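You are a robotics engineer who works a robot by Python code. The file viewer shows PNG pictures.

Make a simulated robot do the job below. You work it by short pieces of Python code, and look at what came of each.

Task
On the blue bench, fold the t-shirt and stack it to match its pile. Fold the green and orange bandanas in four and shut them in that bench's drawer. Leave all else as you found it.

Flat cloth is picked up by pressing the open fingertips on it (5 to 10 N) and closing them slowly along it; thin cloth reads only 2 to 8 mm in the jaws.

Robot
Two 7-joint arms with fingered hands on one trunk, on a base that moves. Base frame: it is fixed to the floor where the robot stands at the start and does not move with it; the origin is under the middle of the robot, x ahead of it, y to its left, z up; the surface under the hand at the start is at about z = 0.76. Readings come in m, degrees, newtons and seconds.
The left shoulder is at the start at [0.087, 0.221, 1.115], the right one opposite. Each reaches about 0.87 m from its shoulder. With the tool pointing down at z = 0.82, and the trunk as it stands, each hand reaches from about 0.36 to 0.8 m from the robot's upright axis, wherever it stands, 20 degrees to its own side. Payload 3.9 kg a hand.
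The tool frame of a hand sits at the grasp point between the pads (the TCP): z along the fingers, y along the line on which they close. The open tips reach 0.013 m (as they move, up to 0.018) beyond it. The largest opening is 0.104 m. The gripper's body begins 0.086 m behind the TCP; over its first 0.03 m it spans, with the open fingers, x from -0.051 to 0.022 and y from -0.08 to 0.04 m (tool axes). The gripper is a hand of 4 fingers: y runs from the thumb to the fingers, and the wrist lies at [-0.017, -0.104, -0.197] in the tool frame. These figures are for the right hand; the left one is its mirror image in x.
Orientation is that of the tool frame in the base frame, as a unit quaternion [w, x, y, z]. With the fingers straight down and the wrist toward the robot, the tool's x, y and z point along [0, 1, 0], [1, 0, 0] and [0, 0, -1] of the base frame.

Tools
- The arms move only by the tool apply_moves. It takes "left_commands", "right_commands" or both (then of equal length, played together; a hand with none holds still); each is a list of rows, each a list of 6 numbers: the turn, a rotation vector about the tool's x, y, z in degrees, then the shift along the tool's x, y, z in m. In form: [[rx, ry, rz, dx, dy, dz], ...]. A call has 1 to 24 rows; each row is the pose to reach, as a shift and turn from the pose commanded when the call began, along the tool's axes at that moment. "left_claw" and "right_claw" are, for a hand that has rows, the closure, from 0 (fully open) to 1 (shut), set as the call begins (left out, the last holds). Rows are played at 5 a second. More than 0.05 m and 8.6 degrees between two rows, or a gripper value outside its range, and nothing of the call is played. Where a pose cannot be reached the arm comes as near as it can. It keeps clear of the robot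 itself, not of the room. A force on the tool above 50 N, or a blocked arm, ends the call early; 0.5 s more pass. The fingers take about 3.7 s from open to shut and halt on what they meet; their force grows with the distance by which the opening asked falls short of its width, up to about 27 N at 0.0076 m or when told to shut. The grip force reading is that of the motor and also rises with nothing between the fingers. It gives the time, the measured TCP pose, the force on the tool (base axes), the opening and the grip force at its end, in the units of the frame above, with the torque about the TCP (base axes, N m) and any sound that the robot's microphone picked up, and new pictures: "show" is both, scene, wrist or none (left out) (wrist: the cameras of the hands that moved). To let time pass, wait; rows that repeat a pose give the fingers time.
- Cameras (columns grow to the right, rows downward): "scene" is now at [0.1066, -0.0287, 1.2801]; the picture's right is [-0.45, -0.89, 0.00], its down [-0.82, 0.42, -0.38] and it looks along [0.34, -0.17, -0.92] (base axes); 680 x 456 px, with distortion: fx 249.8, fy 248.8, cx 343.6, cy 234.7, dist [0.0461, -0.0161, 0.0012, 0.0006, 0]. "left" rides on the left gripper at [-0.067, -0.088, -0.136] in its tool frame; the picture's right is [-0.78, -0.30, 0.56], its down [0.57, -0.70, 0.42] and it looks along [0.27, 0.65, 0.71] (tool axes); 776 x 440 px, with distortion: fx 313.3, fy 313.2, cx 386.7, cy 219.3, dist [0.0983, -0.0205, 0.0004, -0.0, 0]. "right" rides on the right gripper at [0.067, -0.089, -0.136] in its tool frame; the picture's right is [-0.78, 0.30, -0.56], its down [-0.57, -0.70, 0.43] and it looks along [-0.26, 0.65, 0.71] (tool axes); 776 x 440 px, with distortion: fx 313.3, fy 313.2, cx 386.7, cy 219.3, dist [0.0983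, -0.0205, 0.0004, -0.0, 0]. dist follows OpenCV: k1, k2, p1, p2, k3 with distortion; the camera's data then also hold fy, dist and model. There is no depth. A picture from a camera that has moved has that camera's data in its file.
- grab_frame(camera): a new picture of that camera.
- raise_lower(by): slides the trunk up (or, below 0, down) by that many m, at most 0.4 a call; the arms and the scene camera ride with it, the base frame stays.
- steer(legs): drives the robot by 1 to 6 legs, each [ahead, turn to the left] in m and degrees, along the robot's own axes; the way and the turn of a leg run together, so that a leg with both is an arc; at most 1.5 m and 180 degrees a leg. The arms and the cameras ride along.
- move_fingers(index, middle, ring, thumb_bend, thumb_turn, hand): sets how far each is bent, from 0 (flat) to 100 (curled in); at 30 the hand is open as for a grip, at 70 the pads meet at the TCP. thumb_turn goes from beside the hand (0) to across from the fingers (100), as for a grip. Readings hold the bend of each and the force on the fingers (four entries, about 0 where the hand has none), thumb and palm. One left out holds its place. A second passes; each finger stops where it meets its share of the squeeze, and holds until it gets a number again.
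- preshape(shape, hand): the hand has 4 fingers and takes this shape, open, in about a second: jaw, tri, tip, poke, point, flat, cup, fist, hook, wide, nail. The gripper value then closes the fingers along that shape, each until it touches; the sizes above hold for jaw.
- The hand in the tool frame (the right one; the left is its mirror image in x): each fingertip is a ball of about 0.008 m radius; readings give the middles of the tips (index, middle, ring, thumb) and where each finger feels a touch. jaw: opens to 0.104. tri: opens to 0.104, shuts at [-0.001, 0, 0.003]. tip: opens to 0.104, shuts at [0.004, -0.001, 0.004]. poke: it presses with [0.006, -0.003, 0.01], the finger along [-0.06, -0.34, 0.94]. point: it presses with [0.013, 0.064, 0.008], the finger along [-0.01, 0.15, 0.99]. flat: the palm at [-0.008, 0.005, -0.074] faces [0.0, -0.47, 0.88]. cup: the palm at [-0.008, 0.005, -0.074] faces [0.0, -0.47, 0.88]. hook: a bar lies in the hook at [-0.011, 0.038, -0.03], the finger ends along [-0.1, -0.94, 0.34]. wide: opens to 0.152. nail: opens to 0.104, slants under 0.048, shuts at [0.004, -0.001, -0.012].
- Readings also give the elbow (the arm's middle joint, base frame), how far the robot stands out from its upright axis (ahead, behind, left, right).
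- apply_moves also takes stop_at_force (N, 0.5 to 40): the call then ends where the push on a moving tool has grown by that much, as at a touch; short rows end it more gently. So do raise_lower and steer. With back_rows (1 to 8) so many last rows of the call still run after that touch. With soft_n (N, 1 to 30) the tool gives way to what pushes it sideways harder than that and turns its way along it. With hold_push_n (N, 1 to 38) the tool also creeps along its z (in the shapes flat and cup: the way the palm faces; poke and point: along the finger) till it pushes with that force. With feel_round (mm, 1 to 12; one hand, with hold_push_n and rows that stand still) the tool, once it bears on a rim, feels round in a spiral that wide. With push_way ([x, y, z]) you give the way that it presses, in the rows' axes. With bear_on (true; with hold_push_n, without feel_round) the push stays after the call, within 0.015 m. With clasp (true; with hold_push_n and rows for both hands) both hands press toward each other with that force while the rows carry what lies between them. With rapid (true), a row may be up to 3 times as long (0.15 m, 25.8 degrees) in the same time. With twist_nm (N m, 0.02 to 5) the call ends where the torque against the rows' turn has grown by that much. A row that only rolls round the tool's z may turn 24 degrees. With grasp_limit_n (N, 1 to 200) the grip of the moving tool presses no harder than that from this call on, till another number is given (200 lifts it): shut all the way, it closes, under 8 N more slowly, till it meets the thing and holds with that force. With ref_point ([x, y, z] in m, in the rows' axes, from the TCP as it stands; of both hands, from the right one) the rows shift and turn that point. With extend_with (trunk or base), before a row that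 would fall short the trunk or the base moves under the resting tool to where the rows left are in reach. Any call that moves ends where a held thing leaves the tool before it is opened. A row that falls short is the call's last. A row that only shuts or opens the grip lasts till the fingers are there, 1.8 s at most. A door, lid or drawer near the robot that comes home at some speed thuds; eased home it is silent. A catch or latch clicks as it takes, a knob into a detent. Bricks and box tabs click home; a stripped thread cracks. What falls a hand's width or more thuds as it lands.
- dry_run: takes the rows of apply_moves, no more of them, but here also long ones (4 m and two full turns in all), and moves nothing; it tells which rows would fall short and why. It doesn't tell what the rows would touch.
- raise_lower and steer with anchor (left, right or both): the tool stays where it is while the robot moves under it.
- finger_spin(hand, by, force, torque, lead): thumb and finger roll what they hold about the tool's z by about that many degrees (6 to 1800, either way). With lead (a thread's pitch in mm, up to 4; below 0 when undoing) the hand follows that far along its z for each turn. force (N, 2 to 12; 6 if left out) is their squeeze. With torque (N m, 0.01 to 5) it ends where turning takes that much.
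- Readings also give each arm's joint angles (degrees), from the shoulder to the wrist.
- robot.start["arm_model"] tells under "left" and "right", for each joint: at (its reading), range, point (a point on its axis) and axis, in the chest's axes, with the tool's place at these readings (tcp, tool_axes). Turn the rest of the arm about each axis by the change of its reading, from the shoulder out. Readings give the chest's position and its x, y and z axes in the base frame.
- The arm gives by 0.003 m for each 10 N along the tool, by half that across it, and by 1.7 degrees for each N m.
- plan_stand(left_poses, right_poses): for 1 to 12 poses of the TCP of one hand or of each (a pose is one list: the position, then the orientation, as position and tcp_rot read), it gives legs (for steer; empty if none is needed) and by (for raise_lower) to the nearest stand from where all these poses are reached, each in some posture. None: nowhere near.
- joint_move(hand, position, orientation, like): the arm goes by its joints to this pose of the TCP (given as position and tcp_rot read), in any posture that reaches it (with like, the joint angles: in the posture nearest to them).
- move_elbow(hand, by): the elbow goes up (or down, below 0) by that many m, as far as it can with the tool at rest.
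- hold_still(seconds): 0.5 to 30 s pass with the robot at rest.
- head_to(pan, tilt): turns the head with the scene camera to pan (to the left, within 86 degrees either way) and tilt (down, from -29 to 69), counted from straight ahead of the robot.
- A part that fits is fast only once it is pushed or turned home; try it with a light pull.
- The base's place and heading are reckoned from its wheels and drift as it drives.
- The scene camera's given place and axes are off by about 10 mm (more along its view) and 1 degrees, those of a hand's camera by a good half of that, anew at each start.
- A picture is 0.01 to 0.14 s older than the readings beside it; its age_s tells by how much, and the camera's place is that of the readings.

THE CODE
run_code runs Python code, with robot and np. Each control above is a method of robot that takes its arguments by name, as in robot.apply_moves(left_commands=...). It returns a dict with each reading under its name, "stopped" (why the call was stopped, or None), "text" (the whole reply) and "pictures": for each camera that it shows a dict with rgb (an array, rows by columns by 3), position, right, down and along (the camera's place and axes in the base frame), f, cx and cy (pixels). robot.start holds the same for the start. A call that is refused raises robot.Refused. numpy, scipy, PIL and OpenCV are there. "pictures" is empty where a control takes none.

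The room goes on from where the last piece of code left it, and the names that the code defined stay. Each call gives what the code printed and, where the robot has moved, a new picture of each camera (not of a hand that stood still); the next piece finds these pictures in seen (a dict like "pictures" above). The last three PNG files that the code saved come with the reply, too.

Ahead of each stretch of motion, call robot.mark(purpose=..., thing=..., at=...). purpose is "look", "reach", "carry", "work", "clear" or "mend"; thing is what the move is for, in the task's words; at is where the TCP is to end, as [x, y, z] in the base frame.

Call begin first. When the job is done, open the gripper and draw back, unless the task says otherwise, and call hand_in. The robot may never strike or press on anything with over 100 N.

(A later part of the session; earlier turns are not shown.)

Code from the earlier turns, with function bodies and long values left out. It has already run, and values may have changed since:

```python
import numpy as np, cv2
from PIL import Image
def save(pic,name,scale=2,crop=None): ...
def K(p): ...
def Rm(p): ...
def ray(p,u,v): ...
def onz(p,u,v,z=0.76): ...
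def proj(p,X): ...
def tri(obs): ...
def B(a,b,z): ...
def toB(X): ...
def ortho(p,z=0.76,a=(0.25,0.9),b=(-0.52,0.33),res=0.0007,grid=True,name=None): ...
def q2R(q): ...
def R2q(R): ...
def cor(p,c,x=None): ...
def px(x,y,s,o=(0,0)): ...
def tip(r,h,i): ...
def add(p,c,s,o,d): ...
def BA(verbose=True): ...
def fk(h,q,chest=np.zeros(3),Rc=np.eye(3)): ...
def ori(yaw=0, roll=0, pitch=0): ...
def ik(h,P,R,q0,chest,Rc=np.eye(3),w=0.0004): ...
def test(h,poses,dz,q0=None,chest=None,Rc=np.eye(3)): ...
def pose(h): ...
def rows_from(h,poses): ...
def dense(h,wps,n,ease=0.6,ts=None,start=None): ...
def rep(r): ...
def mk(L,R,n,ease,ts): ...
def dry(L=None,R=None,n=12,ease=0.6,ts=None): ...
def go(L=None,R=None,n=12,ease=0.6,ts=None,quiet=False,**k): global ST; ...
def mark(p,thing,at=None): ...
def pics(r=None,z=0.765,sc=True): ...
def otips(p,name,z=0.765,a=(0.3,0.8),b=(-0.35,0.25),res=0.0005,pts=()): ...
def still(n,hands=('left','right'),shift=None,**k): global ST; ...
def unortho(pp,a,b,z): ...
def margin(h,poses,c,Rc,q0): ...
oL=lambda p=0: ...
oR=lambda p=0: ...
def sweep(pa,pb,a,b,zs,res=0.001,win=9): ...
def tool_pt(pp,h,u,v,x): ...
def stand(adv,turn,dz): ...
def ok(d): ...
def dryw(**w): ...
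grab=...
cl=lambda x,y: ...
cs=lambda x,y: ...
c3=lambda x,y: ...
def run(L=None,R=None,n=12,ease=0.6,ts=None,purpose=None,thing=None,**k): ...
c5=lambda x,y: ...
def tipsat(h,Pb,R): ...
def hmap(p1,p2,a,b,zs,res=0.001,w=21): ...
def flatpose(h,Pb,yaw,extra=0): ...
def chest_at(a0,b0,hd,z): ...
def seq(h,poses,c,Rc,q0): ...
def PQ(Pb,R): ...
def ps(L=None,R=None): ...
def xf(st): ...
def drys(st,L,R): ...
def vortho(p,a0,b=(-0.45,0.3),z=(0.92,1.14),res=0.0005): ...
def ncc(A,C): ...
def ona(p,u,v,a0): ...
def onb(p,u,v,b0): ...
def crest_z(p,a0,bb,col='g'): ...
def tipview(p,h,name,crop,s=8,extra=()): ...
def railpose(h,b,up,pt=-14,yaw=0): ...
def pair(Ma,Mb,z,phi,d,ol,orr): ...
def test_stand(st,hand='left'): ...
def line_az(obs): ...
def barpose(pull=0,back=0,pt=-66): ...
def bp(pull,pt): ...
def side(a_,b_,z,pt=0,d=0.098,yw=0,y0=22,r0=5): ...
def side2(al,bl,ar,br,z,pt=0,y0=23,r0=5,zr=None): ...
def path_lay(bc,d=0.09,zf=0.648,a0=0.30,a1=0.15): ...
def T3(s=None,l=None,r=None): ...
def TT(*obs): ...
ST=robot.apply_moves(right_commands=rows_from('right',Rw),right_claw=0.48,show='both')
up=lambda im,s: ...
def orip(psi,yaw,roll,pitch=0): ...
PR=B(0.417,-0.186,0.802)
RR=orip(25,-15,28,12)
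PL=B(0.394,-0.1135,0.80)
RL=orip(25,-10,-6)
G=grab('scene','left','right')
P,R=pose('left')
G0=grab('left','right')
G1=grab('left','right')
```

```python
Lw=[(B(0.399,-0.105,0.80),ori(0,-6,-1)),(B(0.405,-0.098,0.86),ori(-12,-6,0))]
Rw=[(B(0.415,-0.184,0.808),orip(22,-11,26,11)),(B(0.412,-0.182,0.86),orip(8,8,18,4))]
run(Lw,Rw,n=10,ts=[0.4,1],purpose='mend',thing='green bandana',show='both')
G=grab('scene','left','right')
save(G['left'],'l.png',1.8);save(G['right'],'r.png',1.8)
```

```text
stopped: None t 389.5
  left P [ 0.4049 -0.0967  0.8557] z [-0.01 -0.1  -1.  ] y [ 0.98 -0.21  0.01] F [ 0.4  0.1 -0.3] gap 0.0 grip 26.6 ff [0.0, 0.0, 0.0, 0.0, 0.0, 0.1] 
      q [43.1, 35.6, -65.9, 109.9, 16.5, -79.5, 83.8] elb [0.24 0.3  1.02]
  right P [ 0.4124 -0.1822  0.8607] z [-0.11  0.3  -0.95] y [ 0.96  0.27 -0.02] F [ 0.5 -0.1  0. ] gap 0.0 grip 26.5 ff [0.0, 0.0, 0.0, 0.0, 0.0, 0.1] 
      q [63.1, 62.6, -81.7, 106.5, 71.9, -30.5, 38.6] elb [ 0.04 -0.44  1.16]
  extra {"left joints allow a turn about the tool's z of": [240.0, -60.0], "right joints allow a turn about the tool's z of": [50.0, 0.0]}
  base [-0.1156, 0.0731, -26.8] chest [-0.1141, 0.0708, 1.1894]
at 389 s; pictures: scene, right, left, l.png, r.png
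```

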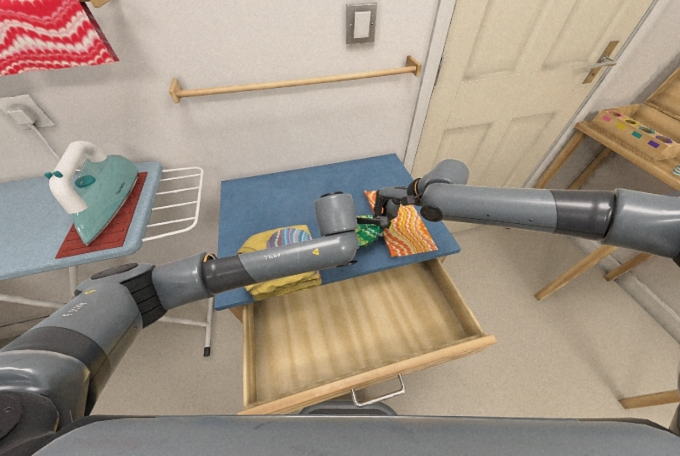

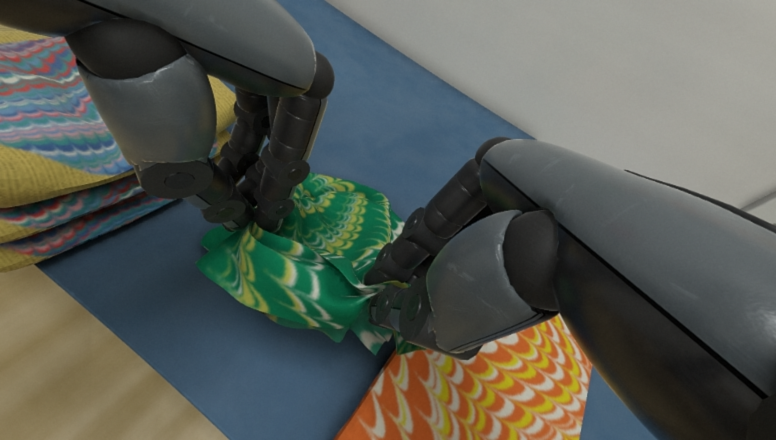

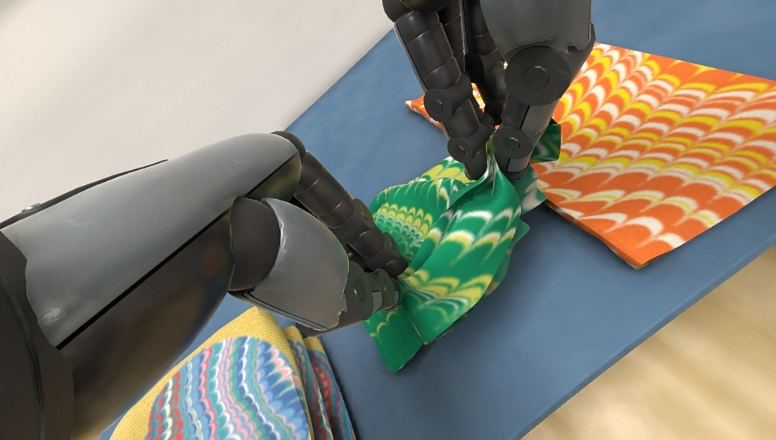

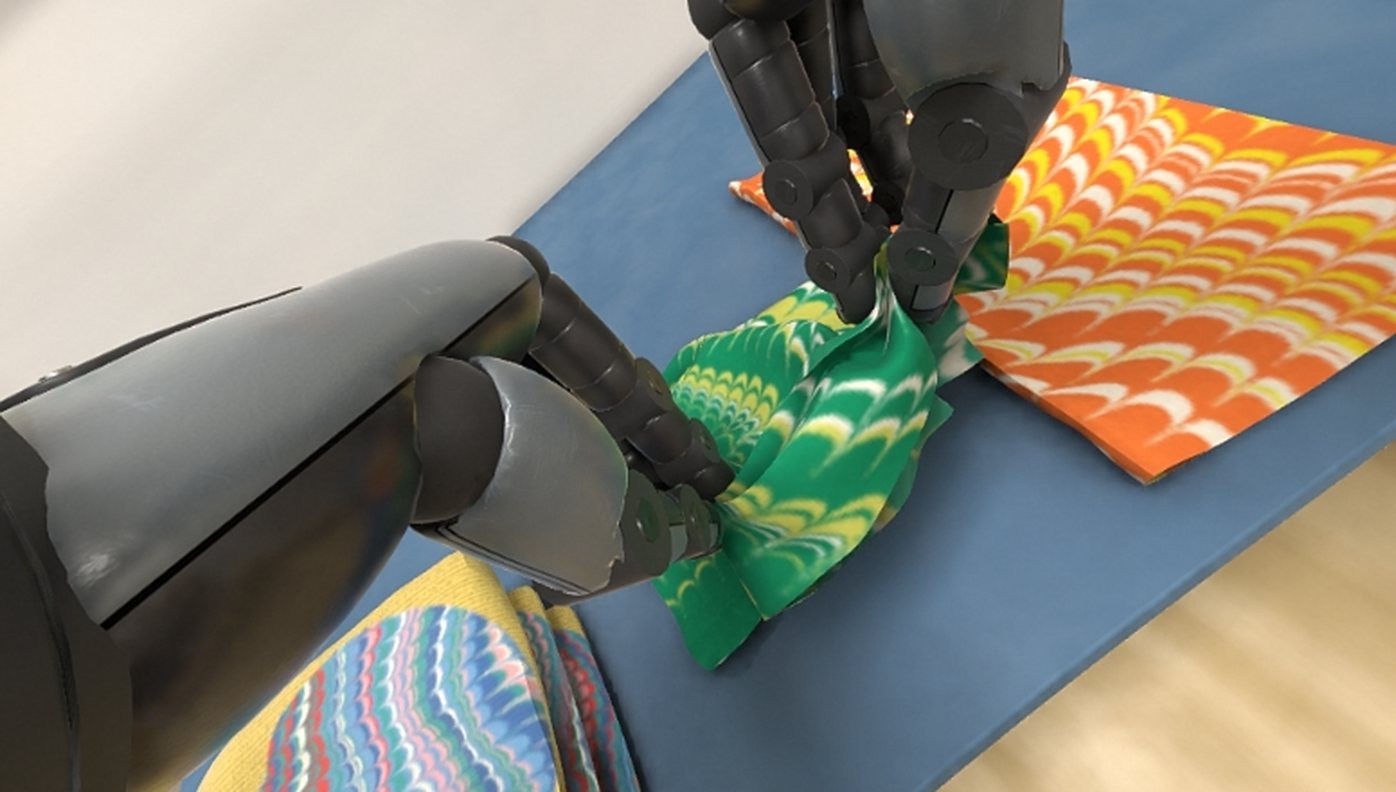

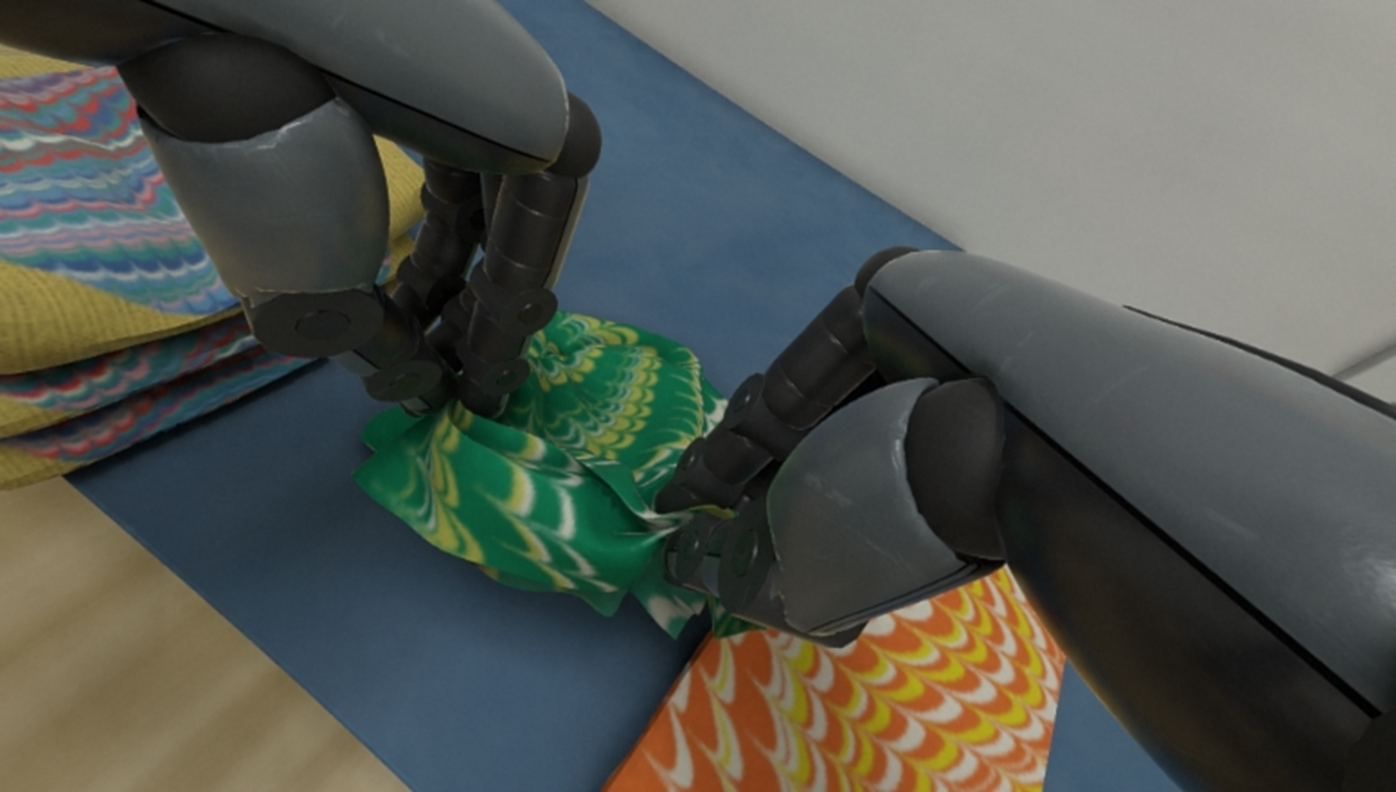

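```python
W=[side2(0.425,-0.088,0.425,-0.176,0.95,-14,y0=20,r0=10),side2(0.43,-0.076,0.43,-0.165,1.045,-30,y0=20,r0=10)]
run([w[0] for w in W],[w[1] for w in W],n=13,purpose='mend',thing='green bandana',show='both')
G=grab('scene','left','right')
save(G['scene'],'s.png',5,(280,110,460,290));save(G['left'],'l.png',1.8);save(G['right'],'r.png',1.8)
```

```text
stopped: None t 392.4
  left P [ 0.4299 -0.0761  1.0448] z [ 0.49 -0.18 -0.85] y [ 0.78 -0.33  0.52] F [0.3 1.  0.4] gap 0.0 grip 27.3 ff [0.0, 0.0, 0.0, 0.0, 0.0, 0.1] 
      q [49.0, 48.6, -62.2, 128.3, -1.3, -80.2, 78.3] elb [0.26 0.35 1.08]
  right P [ 0.4304 -0.1642  1.0448] z [ 0.49  0.17 -0.85] y [0.78 0.34 0.52] F [ 0.6 -0.1  0.2] gap 0.0 grip 27.2 ff [0.1, 0.0, 0.0, 0.1, 0.0, 0.0] 
      q [50.1, 71.9, -61.1, 125.4, 18.6, -29.8, 62.7] elb [-0.02 -0.46  1.16]
  extra {"left joints allow a turn about the tool's z of": [270.0, -50.0], "right joints allow a turn about the tool's z of": [50.0, -30.0]}
  base [-0.1156, 0.0731, -26.8] chest [-0.1143, 0.0708, 1.189]
at 393 s; pictures: scene, right, left, s.png, l.png, r.png
```

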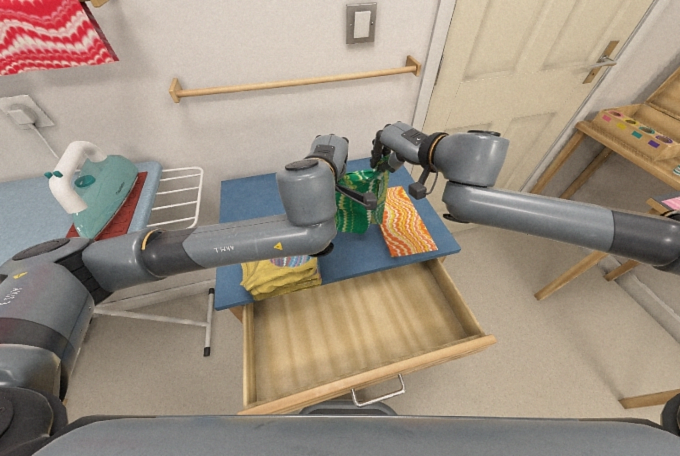

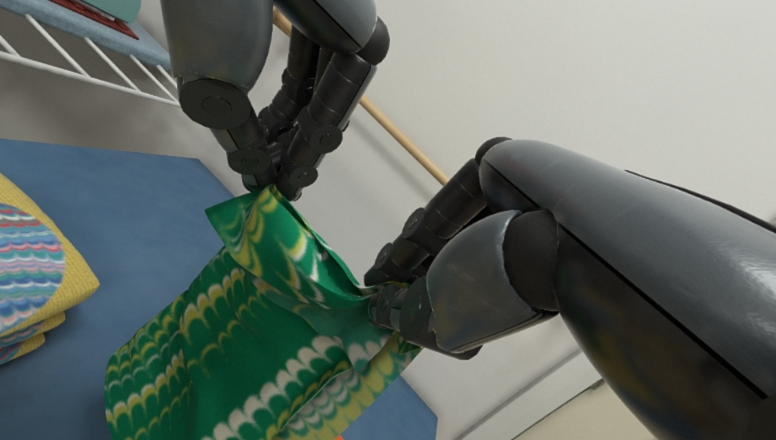

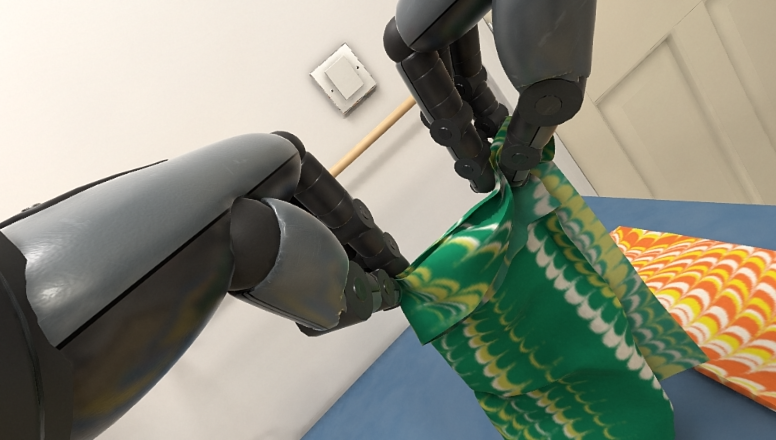

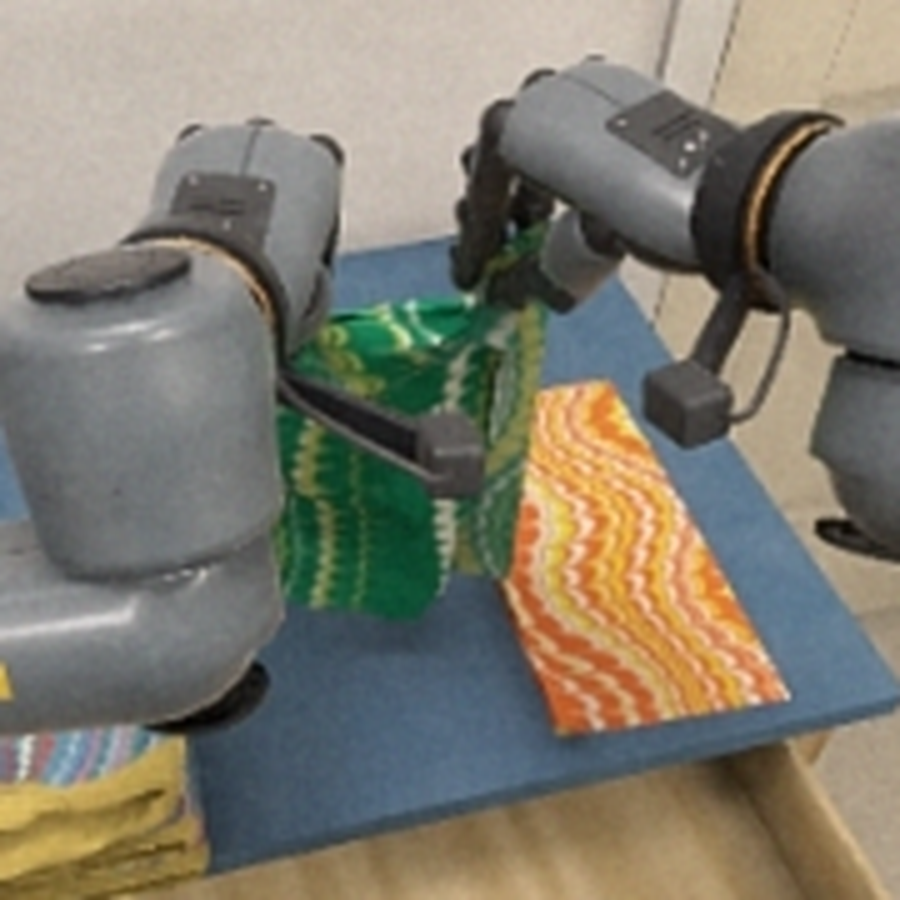

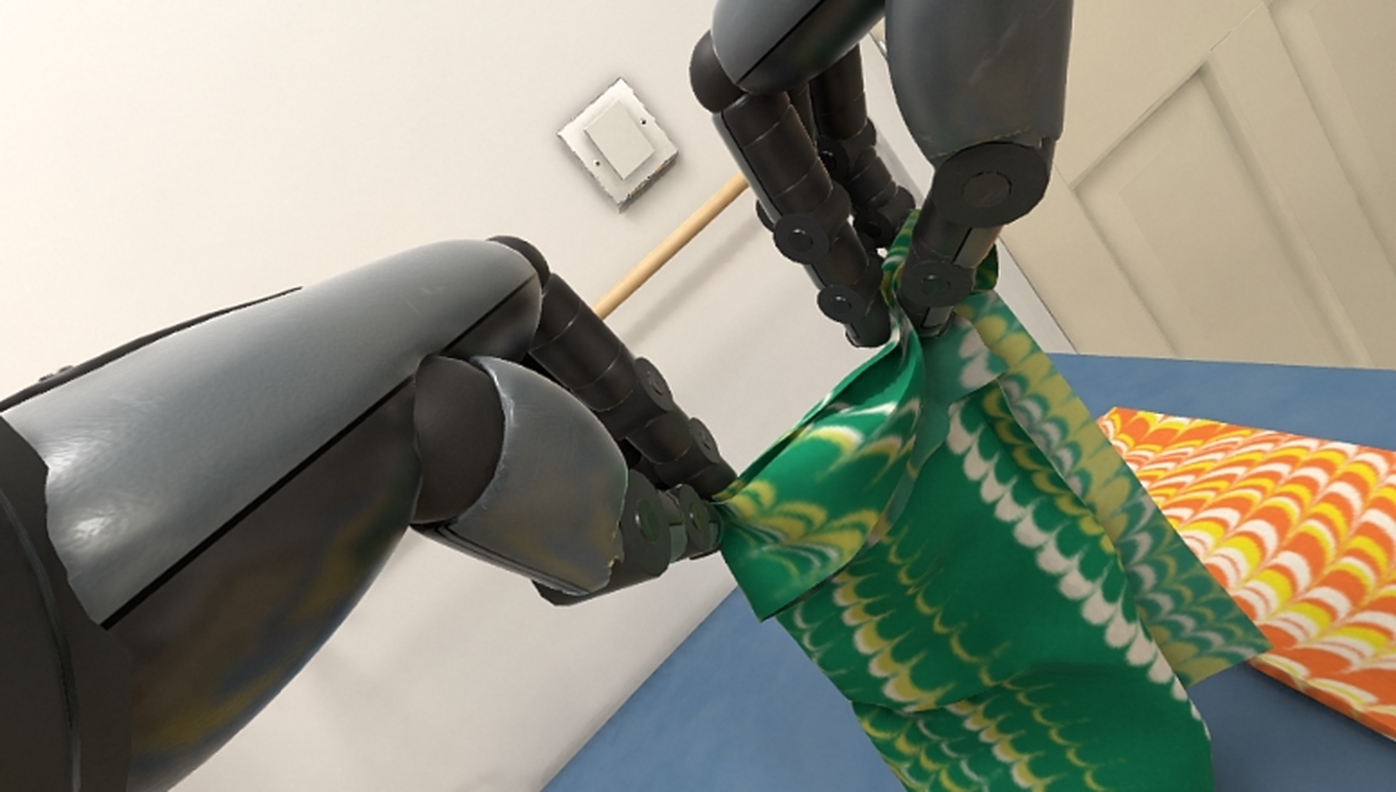

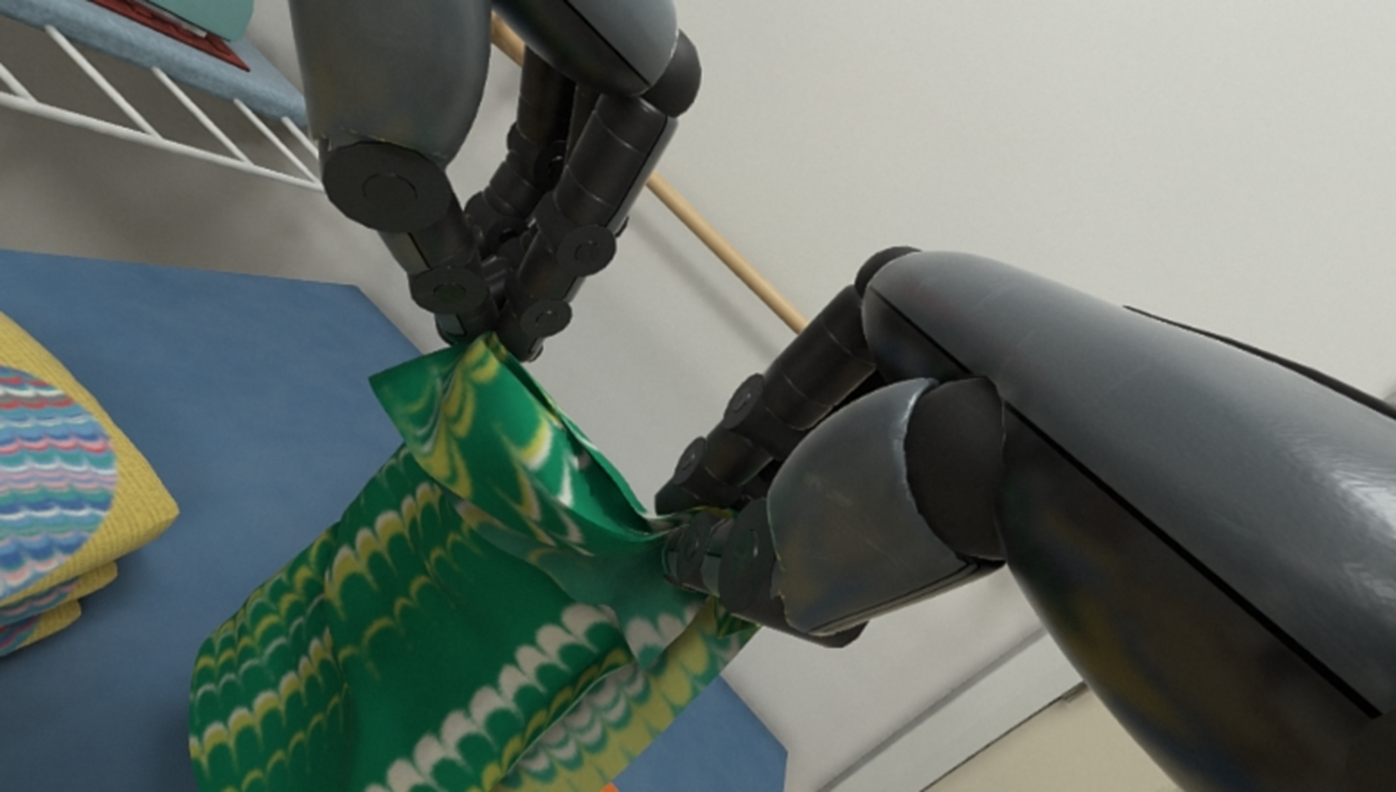

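```python
S_,L_,R_=G['scene'],G['left'],G['right'];o5=(280,110)
print('outer far corner',TT((L_,*px(1270,650,1.8)),(S_,*px(500,580,5,o5))))
print('inner edge low',TT((L_,*px(1213,760,1.8)),(S_,*px(436,595,5,o5))))
print('ear left corner',TT((L_,*px(760,622,1.8)),(R_,*px(369,378,1.8))))
print('ear inner corner',TT((L_,*px(1000,375,1.8)),(R_,*px(640,675,1.8))))
for q in [(400,620),(290,600),(430,600)]:
    print([toB(onz(S_,*px(*q,5,o5),z)).round(3) for z in (0.78,0.80)])
save(S_,'s.png',12,(325,160,400,245))
def tst(name,pts,bc,d=0.089,y0=20,r0=10):
    W=[side2(a,bc+d/2,a,bc-d/2,z,pt,y0=y0,r0=r0) for a,z,pt in pts]
    print(name,end=' ');return dryw(left=[w[0] for w in W],right=[w[1] for w in W])
for bc in (-0.1,-0.08):
  for pt in (-30,-15,0,15):
    tst('V1 %.2f %d'%(bc,pt),[(0.28,1.04,-20),(0.2,0.98,pt),(0.14,0.9,pt),(0.22,0.84,-10),(0.30,0.79,-20),(0.24,0.73,-10),(0.19,0.67,0)],bc)
```

```text
outer far corner (array([ 0.424, -0.199,  0.83 ]), array([0.0017, 0.0017]))
inner edge low (array([ 0.397, -0.144,  0.865]), array([0.0023, 0.0023]))
ear left corner (array([ 0.407, -0.067,  1.011]), array([0.001, 0.001]))
ear inner corner (array([ 0.43 , -0.184,  0.995]), array([0.0024, 0.0024]))
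[array([ 0.448, -0.146,  0.78 ]), array([ 0.433, -0.141,  0.8  ])]
[array([ 0.481, -0.084,  0.78 ]), array([ 0.465, -0.081,  0.8  ])]
[array([ 0.458, -0.169,  0.78 ]), array([ 0.443, -0.163,  0.8  ])]
V1 -0.10 -30 left hand would fall short: row 2, 3, 4 (row 2: the arm would meet the robot's body; short by 0.043 m and 4.0 degrees; another posture of the arm reaches the last pose; with extend_with the robot looks for a place from which the rows are in reach)
V1 -0.10 -15 left hand would fall short: row 2, 3, 4 (row 2: the arm would meet the robot's body; short by 0.042 m and 2.0 degrees; another posture of the arm reaches the last pose; with extend_with the robot looks for a place from which the rows are in reach)
V1 -0.10 0 left hand would fall short: row 2, 3, 4 (row 2: the arm would meet the robot's body; short by 0.025 m and 5.0 degrees; another posture of the arm reaches the last pose; with extend_with the robot looks for a place from which the rows are in reach)
V1 -0.10 15 left hand would fall short: row 2, 3, 4 (row 2: the arm would meet the robot's body; short by 0.023 m and 8.0 degrees; another posture of the arm reaches the last pose; with extend_with the robot looks for a place from which the rows are in reach)
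V1 -0.08 -30 left hand would fall short: row 2, 3, 4, 5 (row 2: the arm would meet the robot's body; short by 0.097 m and 10.0 degrees; another posture of the arm reaches the last pose; with extend_with the robot looks for a place from which the rows are in reach)
V1 -0.08 -15 left hand would fall short: row 2, 3, 4, 5 (row 2: the arm would meet the robot's body; short by 0.096 m and 4.0 degrees; another posture of the arm reaches the last pose; with extend_with the robot looks for a place from which the rows are in reach)
V1 -0.08 0 left hand would fall short: row 2, 3, 4, 5 (row 2: the arm would meet the robot's body; short by 0.093 m and 18.0 degrees; another posture of the arm reaches the last pose; with extend_with the robot looks for a place from which the rows are in reach)
V1 -0.08 15 left hand would fall short: row 2, 3, 4, 5 (row 2: the arm would meet the robot's body; short by 0.085 m and 30.0 degrees; another posture of the arm reaches the last pose; with extend_with the robot looks for a place from which the rows are in reach)
at 393 s; pictures: scene, s.png
```

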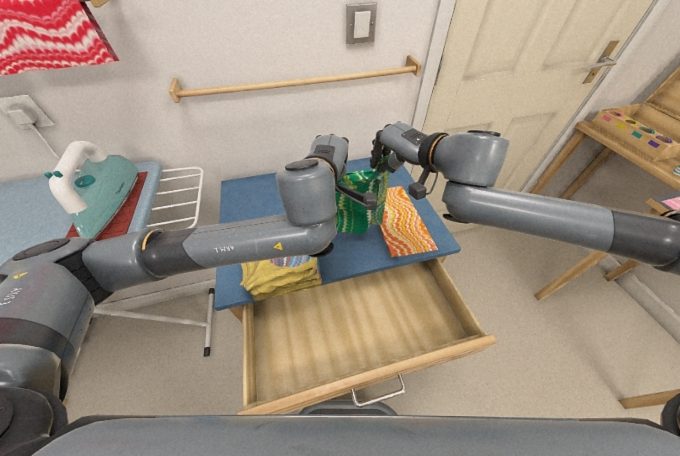

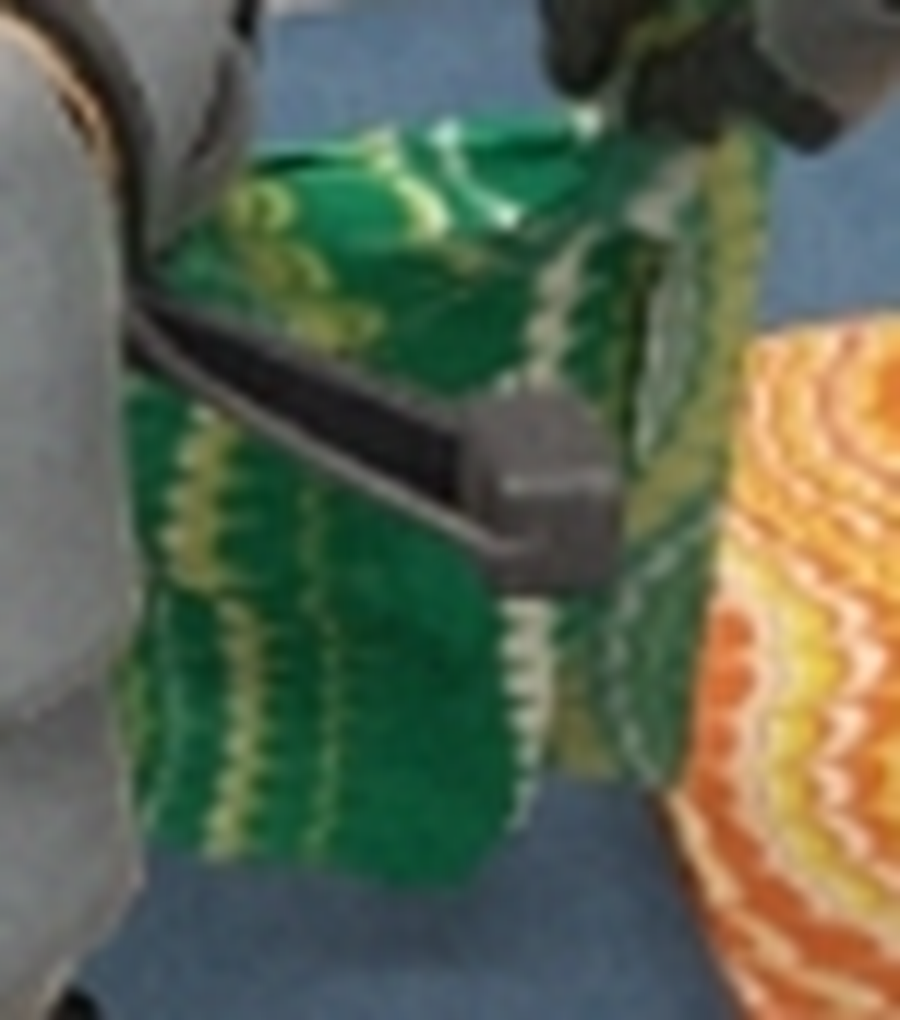

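```python
def tst2(name,pts,bc,da=0,dz=0,d=0.089,y0=20,r0=10,yw=0):
    # equivalent poses for a base moved back by da along its heading and a trunk raised by dz
    sh=B(da*np.cos(np.radians(15)),-da*np.sin(np.radians(15)),-dz)
    u=np.array([-np.sin(np.radians(yw)),np.cos(np.radians(yw))])*d/2
    L=[(B(a+u[0],bc+u[1],z+0.02)+sh,orip(yw,-y0,-r0,pt)) for a,z,pt in pts];R=[(B(a-u[0],bc-u[1],z)+sh,orip(yw,y0,r0,pt)) for a,z,pt in pts]
    d_=robot.dry_run(left_commands=rows_from('left',L),right_commands=rows_from('right',R))
    print(name,d_['text'].split('\n')[0][:150])
pts=[(0.30,1.03,-20),(0.2,0.97,-5),(0.155,0.87,0),(0.22,0.80,-15),(0.275,0.745,-28),(0.26,0.70,-18),(0.24,0.655,0),(0.22,0.8,0)]
for bc in (-0.045,-0.215):
    for da,dz in [(0,0.15),(0,0.25),(0.1,0),(0.1,0.1),(0.15,0)]:
        tst2('bc %.3f da %.2f dz %.2f'%(bc,da,dz),pts,bc,da,dz)
```

```text
bc -0.045 da 0.00 dz 0.15 every row is in reach
bc -0.045 da 0.00 dz 0.25 right hand would fall short: row 7 (row 7: the arm is stretched; short by 0.018 m and 6.0 degrees; another posture of the arm reaches the last pose; w
bc -0.045 da 0.10 dz 0.00 every row is in reach
bc -0.045 da 0.10 dz 0.10 every row is in reach
bc -0.045 da 0.15 dz 0.00 every row is in reach
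bc -0.215 da 0.00 dz 0.15 every row is in reach
bc -0.215 da 0.00 dz 0.25 left hand would fall short: row 5, 6, 7, 8 (row 5: the arm would meet the robot's body; short by 0.042 m and 7.0 degrees; another posture of the arm r
bc -0.215 da 0.10 dz 0.00 every row is in reach
bc -0.215 da 0.10 dz 0.10 every row is in reach
bc -0.215 da 0.15 dz 0.00 every row is in reach
at 393 s; pictures: scene
```

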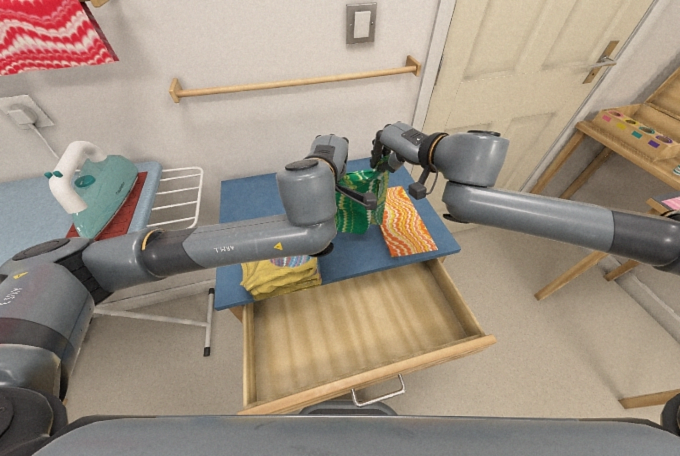

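```python
mark('carry','green bandana',B(0.33,-0.165,1.045))
ST=robot.steer(legs=[[-0.10,-3]]);rep(ST)
def pr(a,bc,z,pt,d=0.087,dl=0.02,dal=0,y0=20,r0=10,yw=0):
    u=np.array([-np.sin(np.radians(yw)),np.cos(np.radians(yw))])*d/2
    return (B(a+u[0]+dal,bc+u[1],z+dl),orip(yw,-y0,-r0,pt)),(B(a-u[0],bc-u[1],z),orip(yw,y0,r0,pt))
def run2(W,**k): return run([w[0] for w in W],[w[1] for w in W],**k)
W=[pr(0.255,-0.105,1.035,-20,dl=0.008),pr(0.185,-0.065,0.98,-8,dl=0.012),pr(0.165,-0.055,0.905,-3,dl=0.015)]
run2(W,n=16,purpose='carry',thing='green bandana',show='both')
G=grab('scene','left','right')
save(G['scene'],'s.png',5,(250,200,450,400));save(G['left'],'l.png',1.8);save(G['right'],'r.png',1.8)
```

```text
stopped: None t 395.1
  left P [ 0.3271 -0.0782  1.0436] z [ 0.48 -0.2  -0.85] y [ 0.77 -0.38  0.52] F [0.9 0.8 0.6] gap 0.0 grip 27.1 ff [0.1, 0.0, 0.0, 0.0, 0.0, 0.0] 
      q [49.0, 48.6, -62.3, 128.3, -1.3, -80.2, 78.3] elb [0.18 0.35 1.08]
  right P [ 0.3221 -0.166   1.0442] z [ 0.5   0.14 -0.85] y [0.8  0.3  0.52] F [0.5 0.1 0.2] gap 0.0 grip 26.7 ff [0.0, 0.0, 0.1, 0.1, 0.1, 0.0] 
      q [50.1, 72.0, -61.1, 125.5, 18.7, -29.7, 62.7] elb [-0.14 -0.44  1.16]
  base [-0.2042, 0.1201, -30.1] chest [-0.2018, 0.1182, 1.1889]
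stopped: None t 399.2
  left P [ 0.1639 -0.0121  0.9201] z [ 0.05 -0.17 -0.98] y [ 0.93 -0.34  0.11] F [ 0.7 -0.2 -0.2] gap 0.0 grip 27.6 ff [0.1, 0.0, 0.0, 0.0, 0.0, 0.1] 
      q [-1.5, 21.4, -51.3, 141.6, -17.8, -90.8, 51.9] elb [-0.05  0.34  0.91]
  right P [ 0.1636 -0.0986  0.9051] z [ 0.05  0.18 -0.98] y [0.94 0.34 0.11] F [ 0.1 -0.1  0.1] gap 0.0 grip 27.1 ff [0.1, 0.0, 0.1, 0.0, 0.1, 0.0] 
      q [84.0, 76.3, -116.5, 139.1, 8.0, -29.7, 93.2] elb [-0.12 -0.43  1.25]
  extra {"left joints allow a turn about the tool's z of": [20.0, -50.0], "right joints allow a turn about the tool's z of": [80.0, -360.0]}
  base [-0.2042, 0.1201, -30.2] chest [-0.2029, 0.1185, 1.189]
at 400 s; pictures: scene, right, left, s.png, l.png, r.png
```

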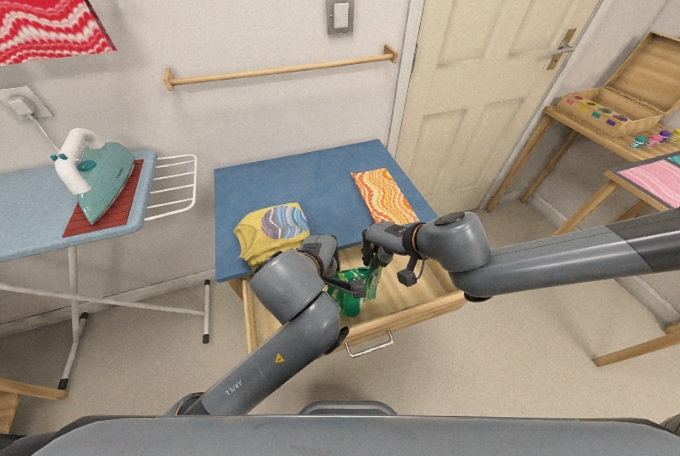

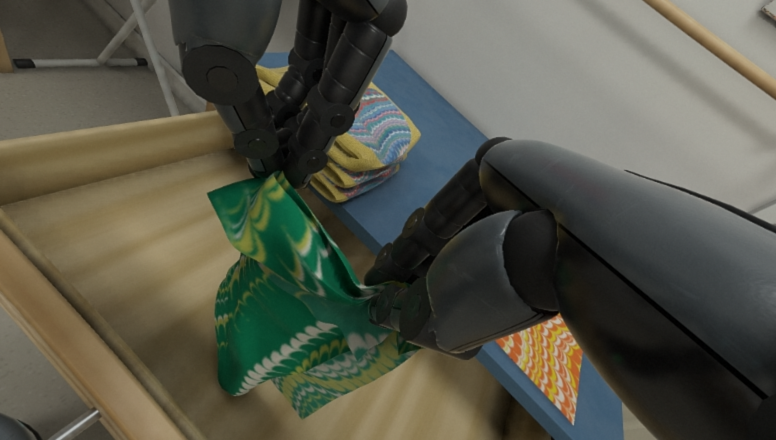

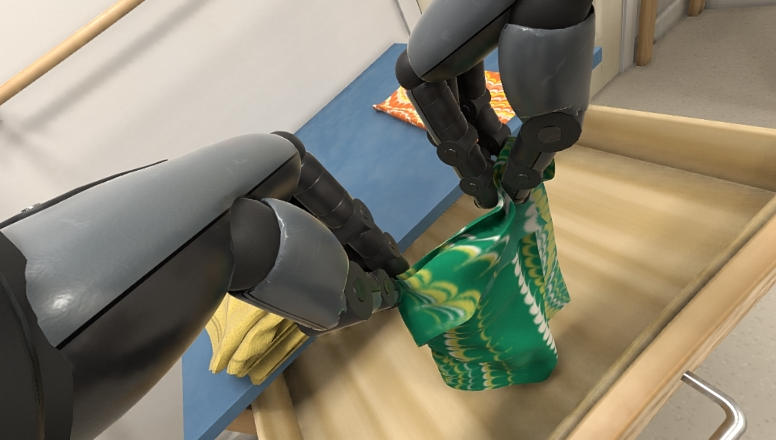

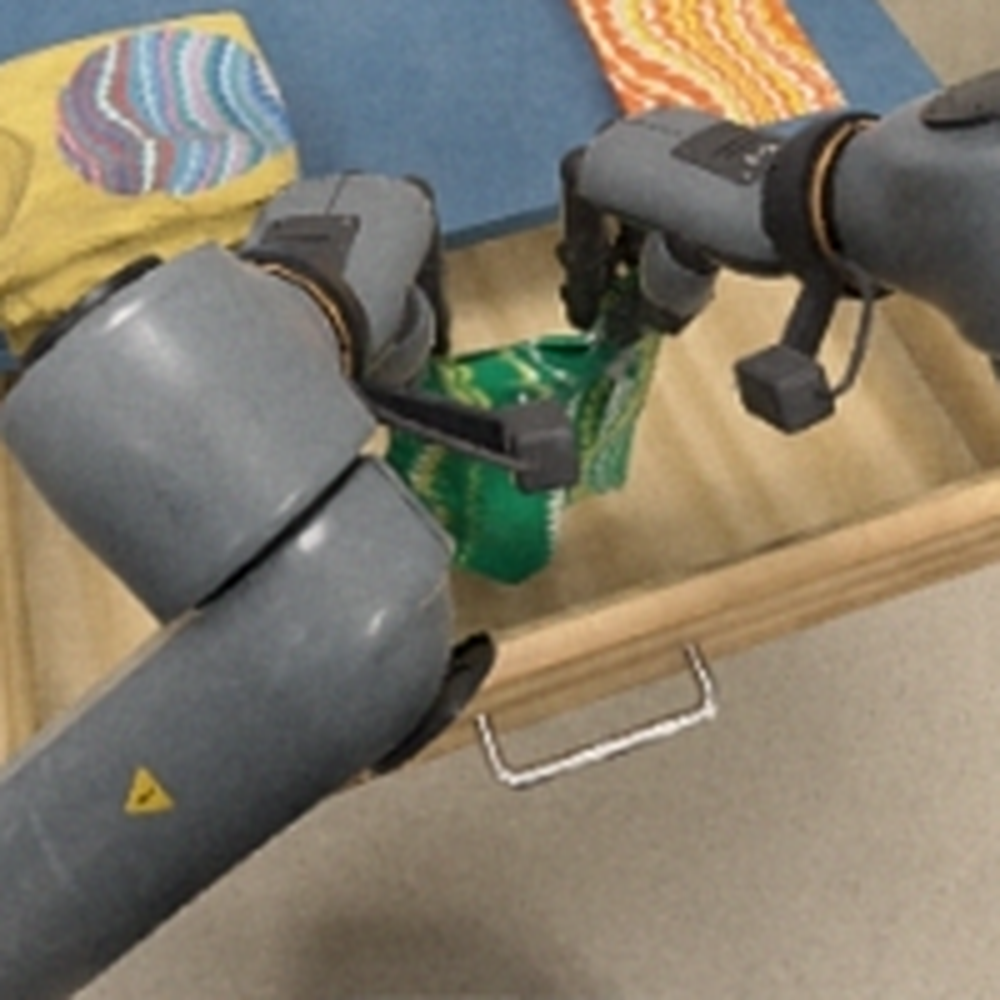

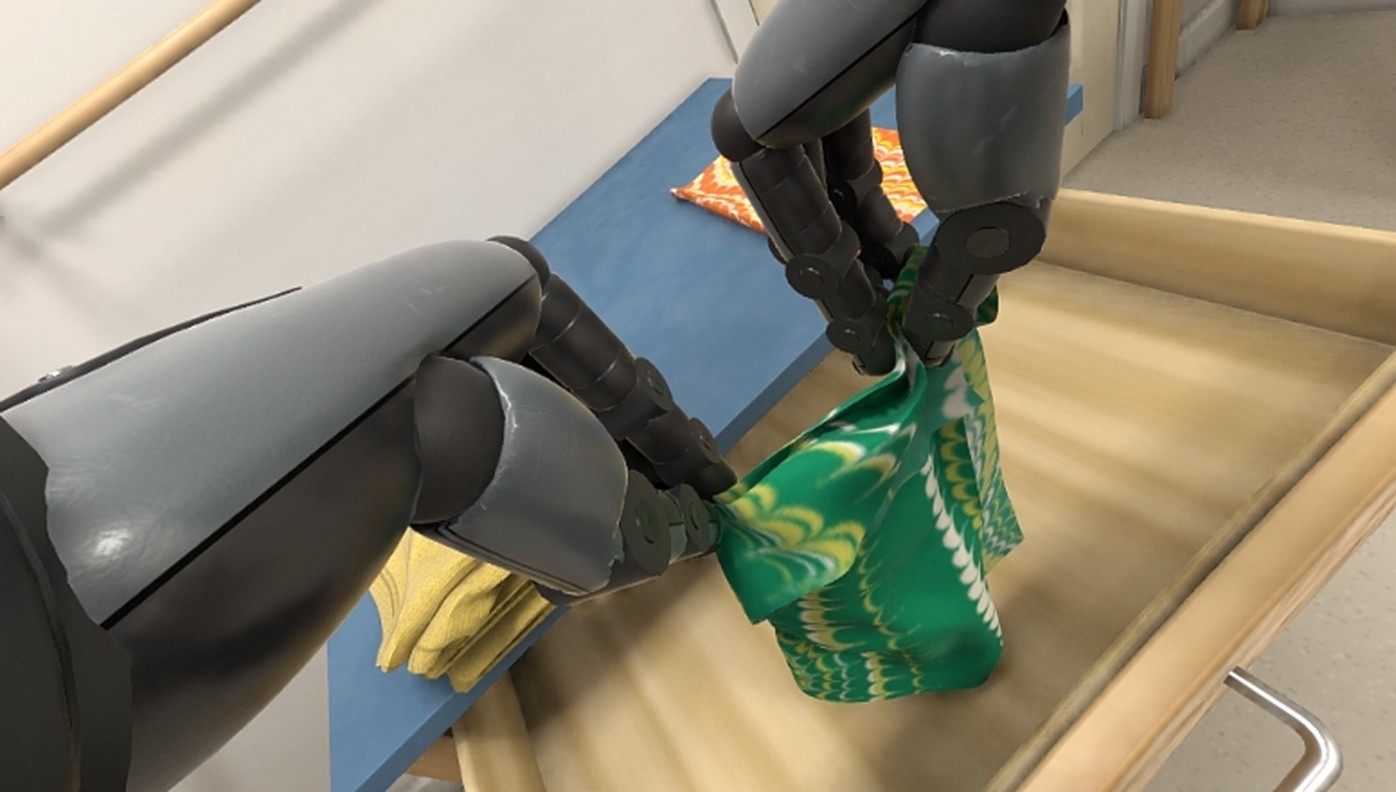

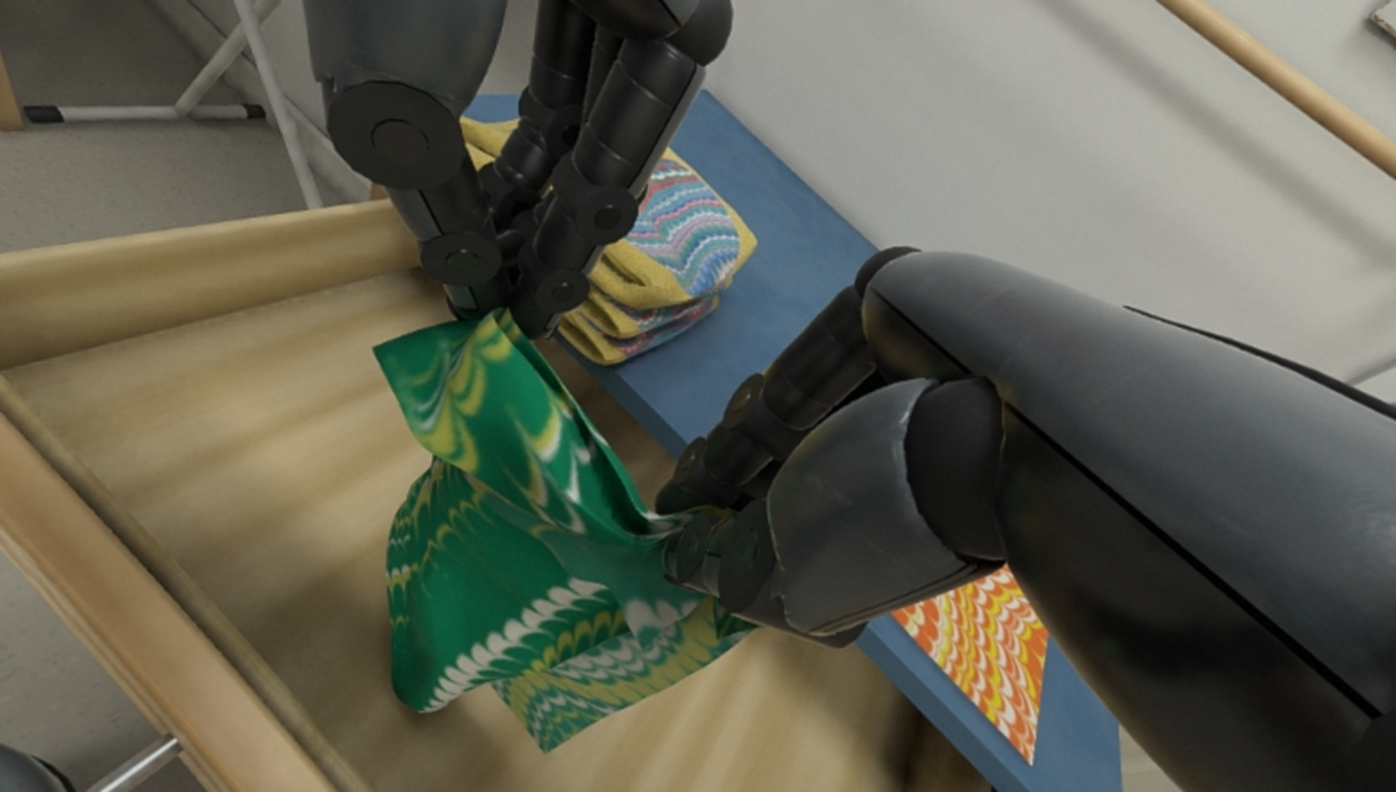

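```python
S_,L_,R_=G['scene'],G['left'],G['right'];o5=(250,200)
print('outer far corner',TT((L_,*px(1025,540,1.8)),(R_,*px(545,753,1.8)),(S_,*px(622,487,5,o5))))
print('inner tip',TT((L_,*px(990,680,1.8)),(R_,*px(415,711,1.8)),(S_,*px(515,583,5,o5))))
print('inner white end',TT((L_,*px(1002,640,1.8)),(R_,*px(432,711,1.8)),(S_,*px(550,555,5,o5))))
print('fold bottom',TT((L_,*px(806,693,1.8)),(R_,*px(392,520,1.8))))
print('yellow arcs bottom',TT((L_,*px(878,699,1.8)),(R_,*px(388,580,1.8))))
print('handle',TT((L_,*px(1230,678,1.8)),(S_,*px(692,650,5,o5))),TT((R_,*px(175,745,1.8)),(S_,*px(480,718,5,o5))))
save(L_,'l.png',6,(410,260,590,410));save(R_,'r.png',6,(190,250,380,430))
```

```text
outer far corner (array([ 0.154, -0.127,  0.713]), array([0.0025, 0.0045, 0.0042]))
inner tip (array([ 0.14 , -0.063,  0.649]), array([0.0028, 0.0061, 0.0066]))
inner white end (array([ 0.129, -0.074,  0.717]), array([0.0019, 0.0038, 0.0028]))
fold bottom (array([0.184, 0.022, 0.69 ]), array([0.0069, 0.0069]))
yellow arcs bottom (array([ 0.16 , -0.006,  0.686]), array([0.0029, 0.0029]))
handle (array([ 0.068, -0.131,  0.693]), array([0.0024, 0.0024])) (array([ 0.065, -0.014,  0.709]), array([0.0027, 0.0027]))
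at 400 s; pictures: l.png, r.png
```

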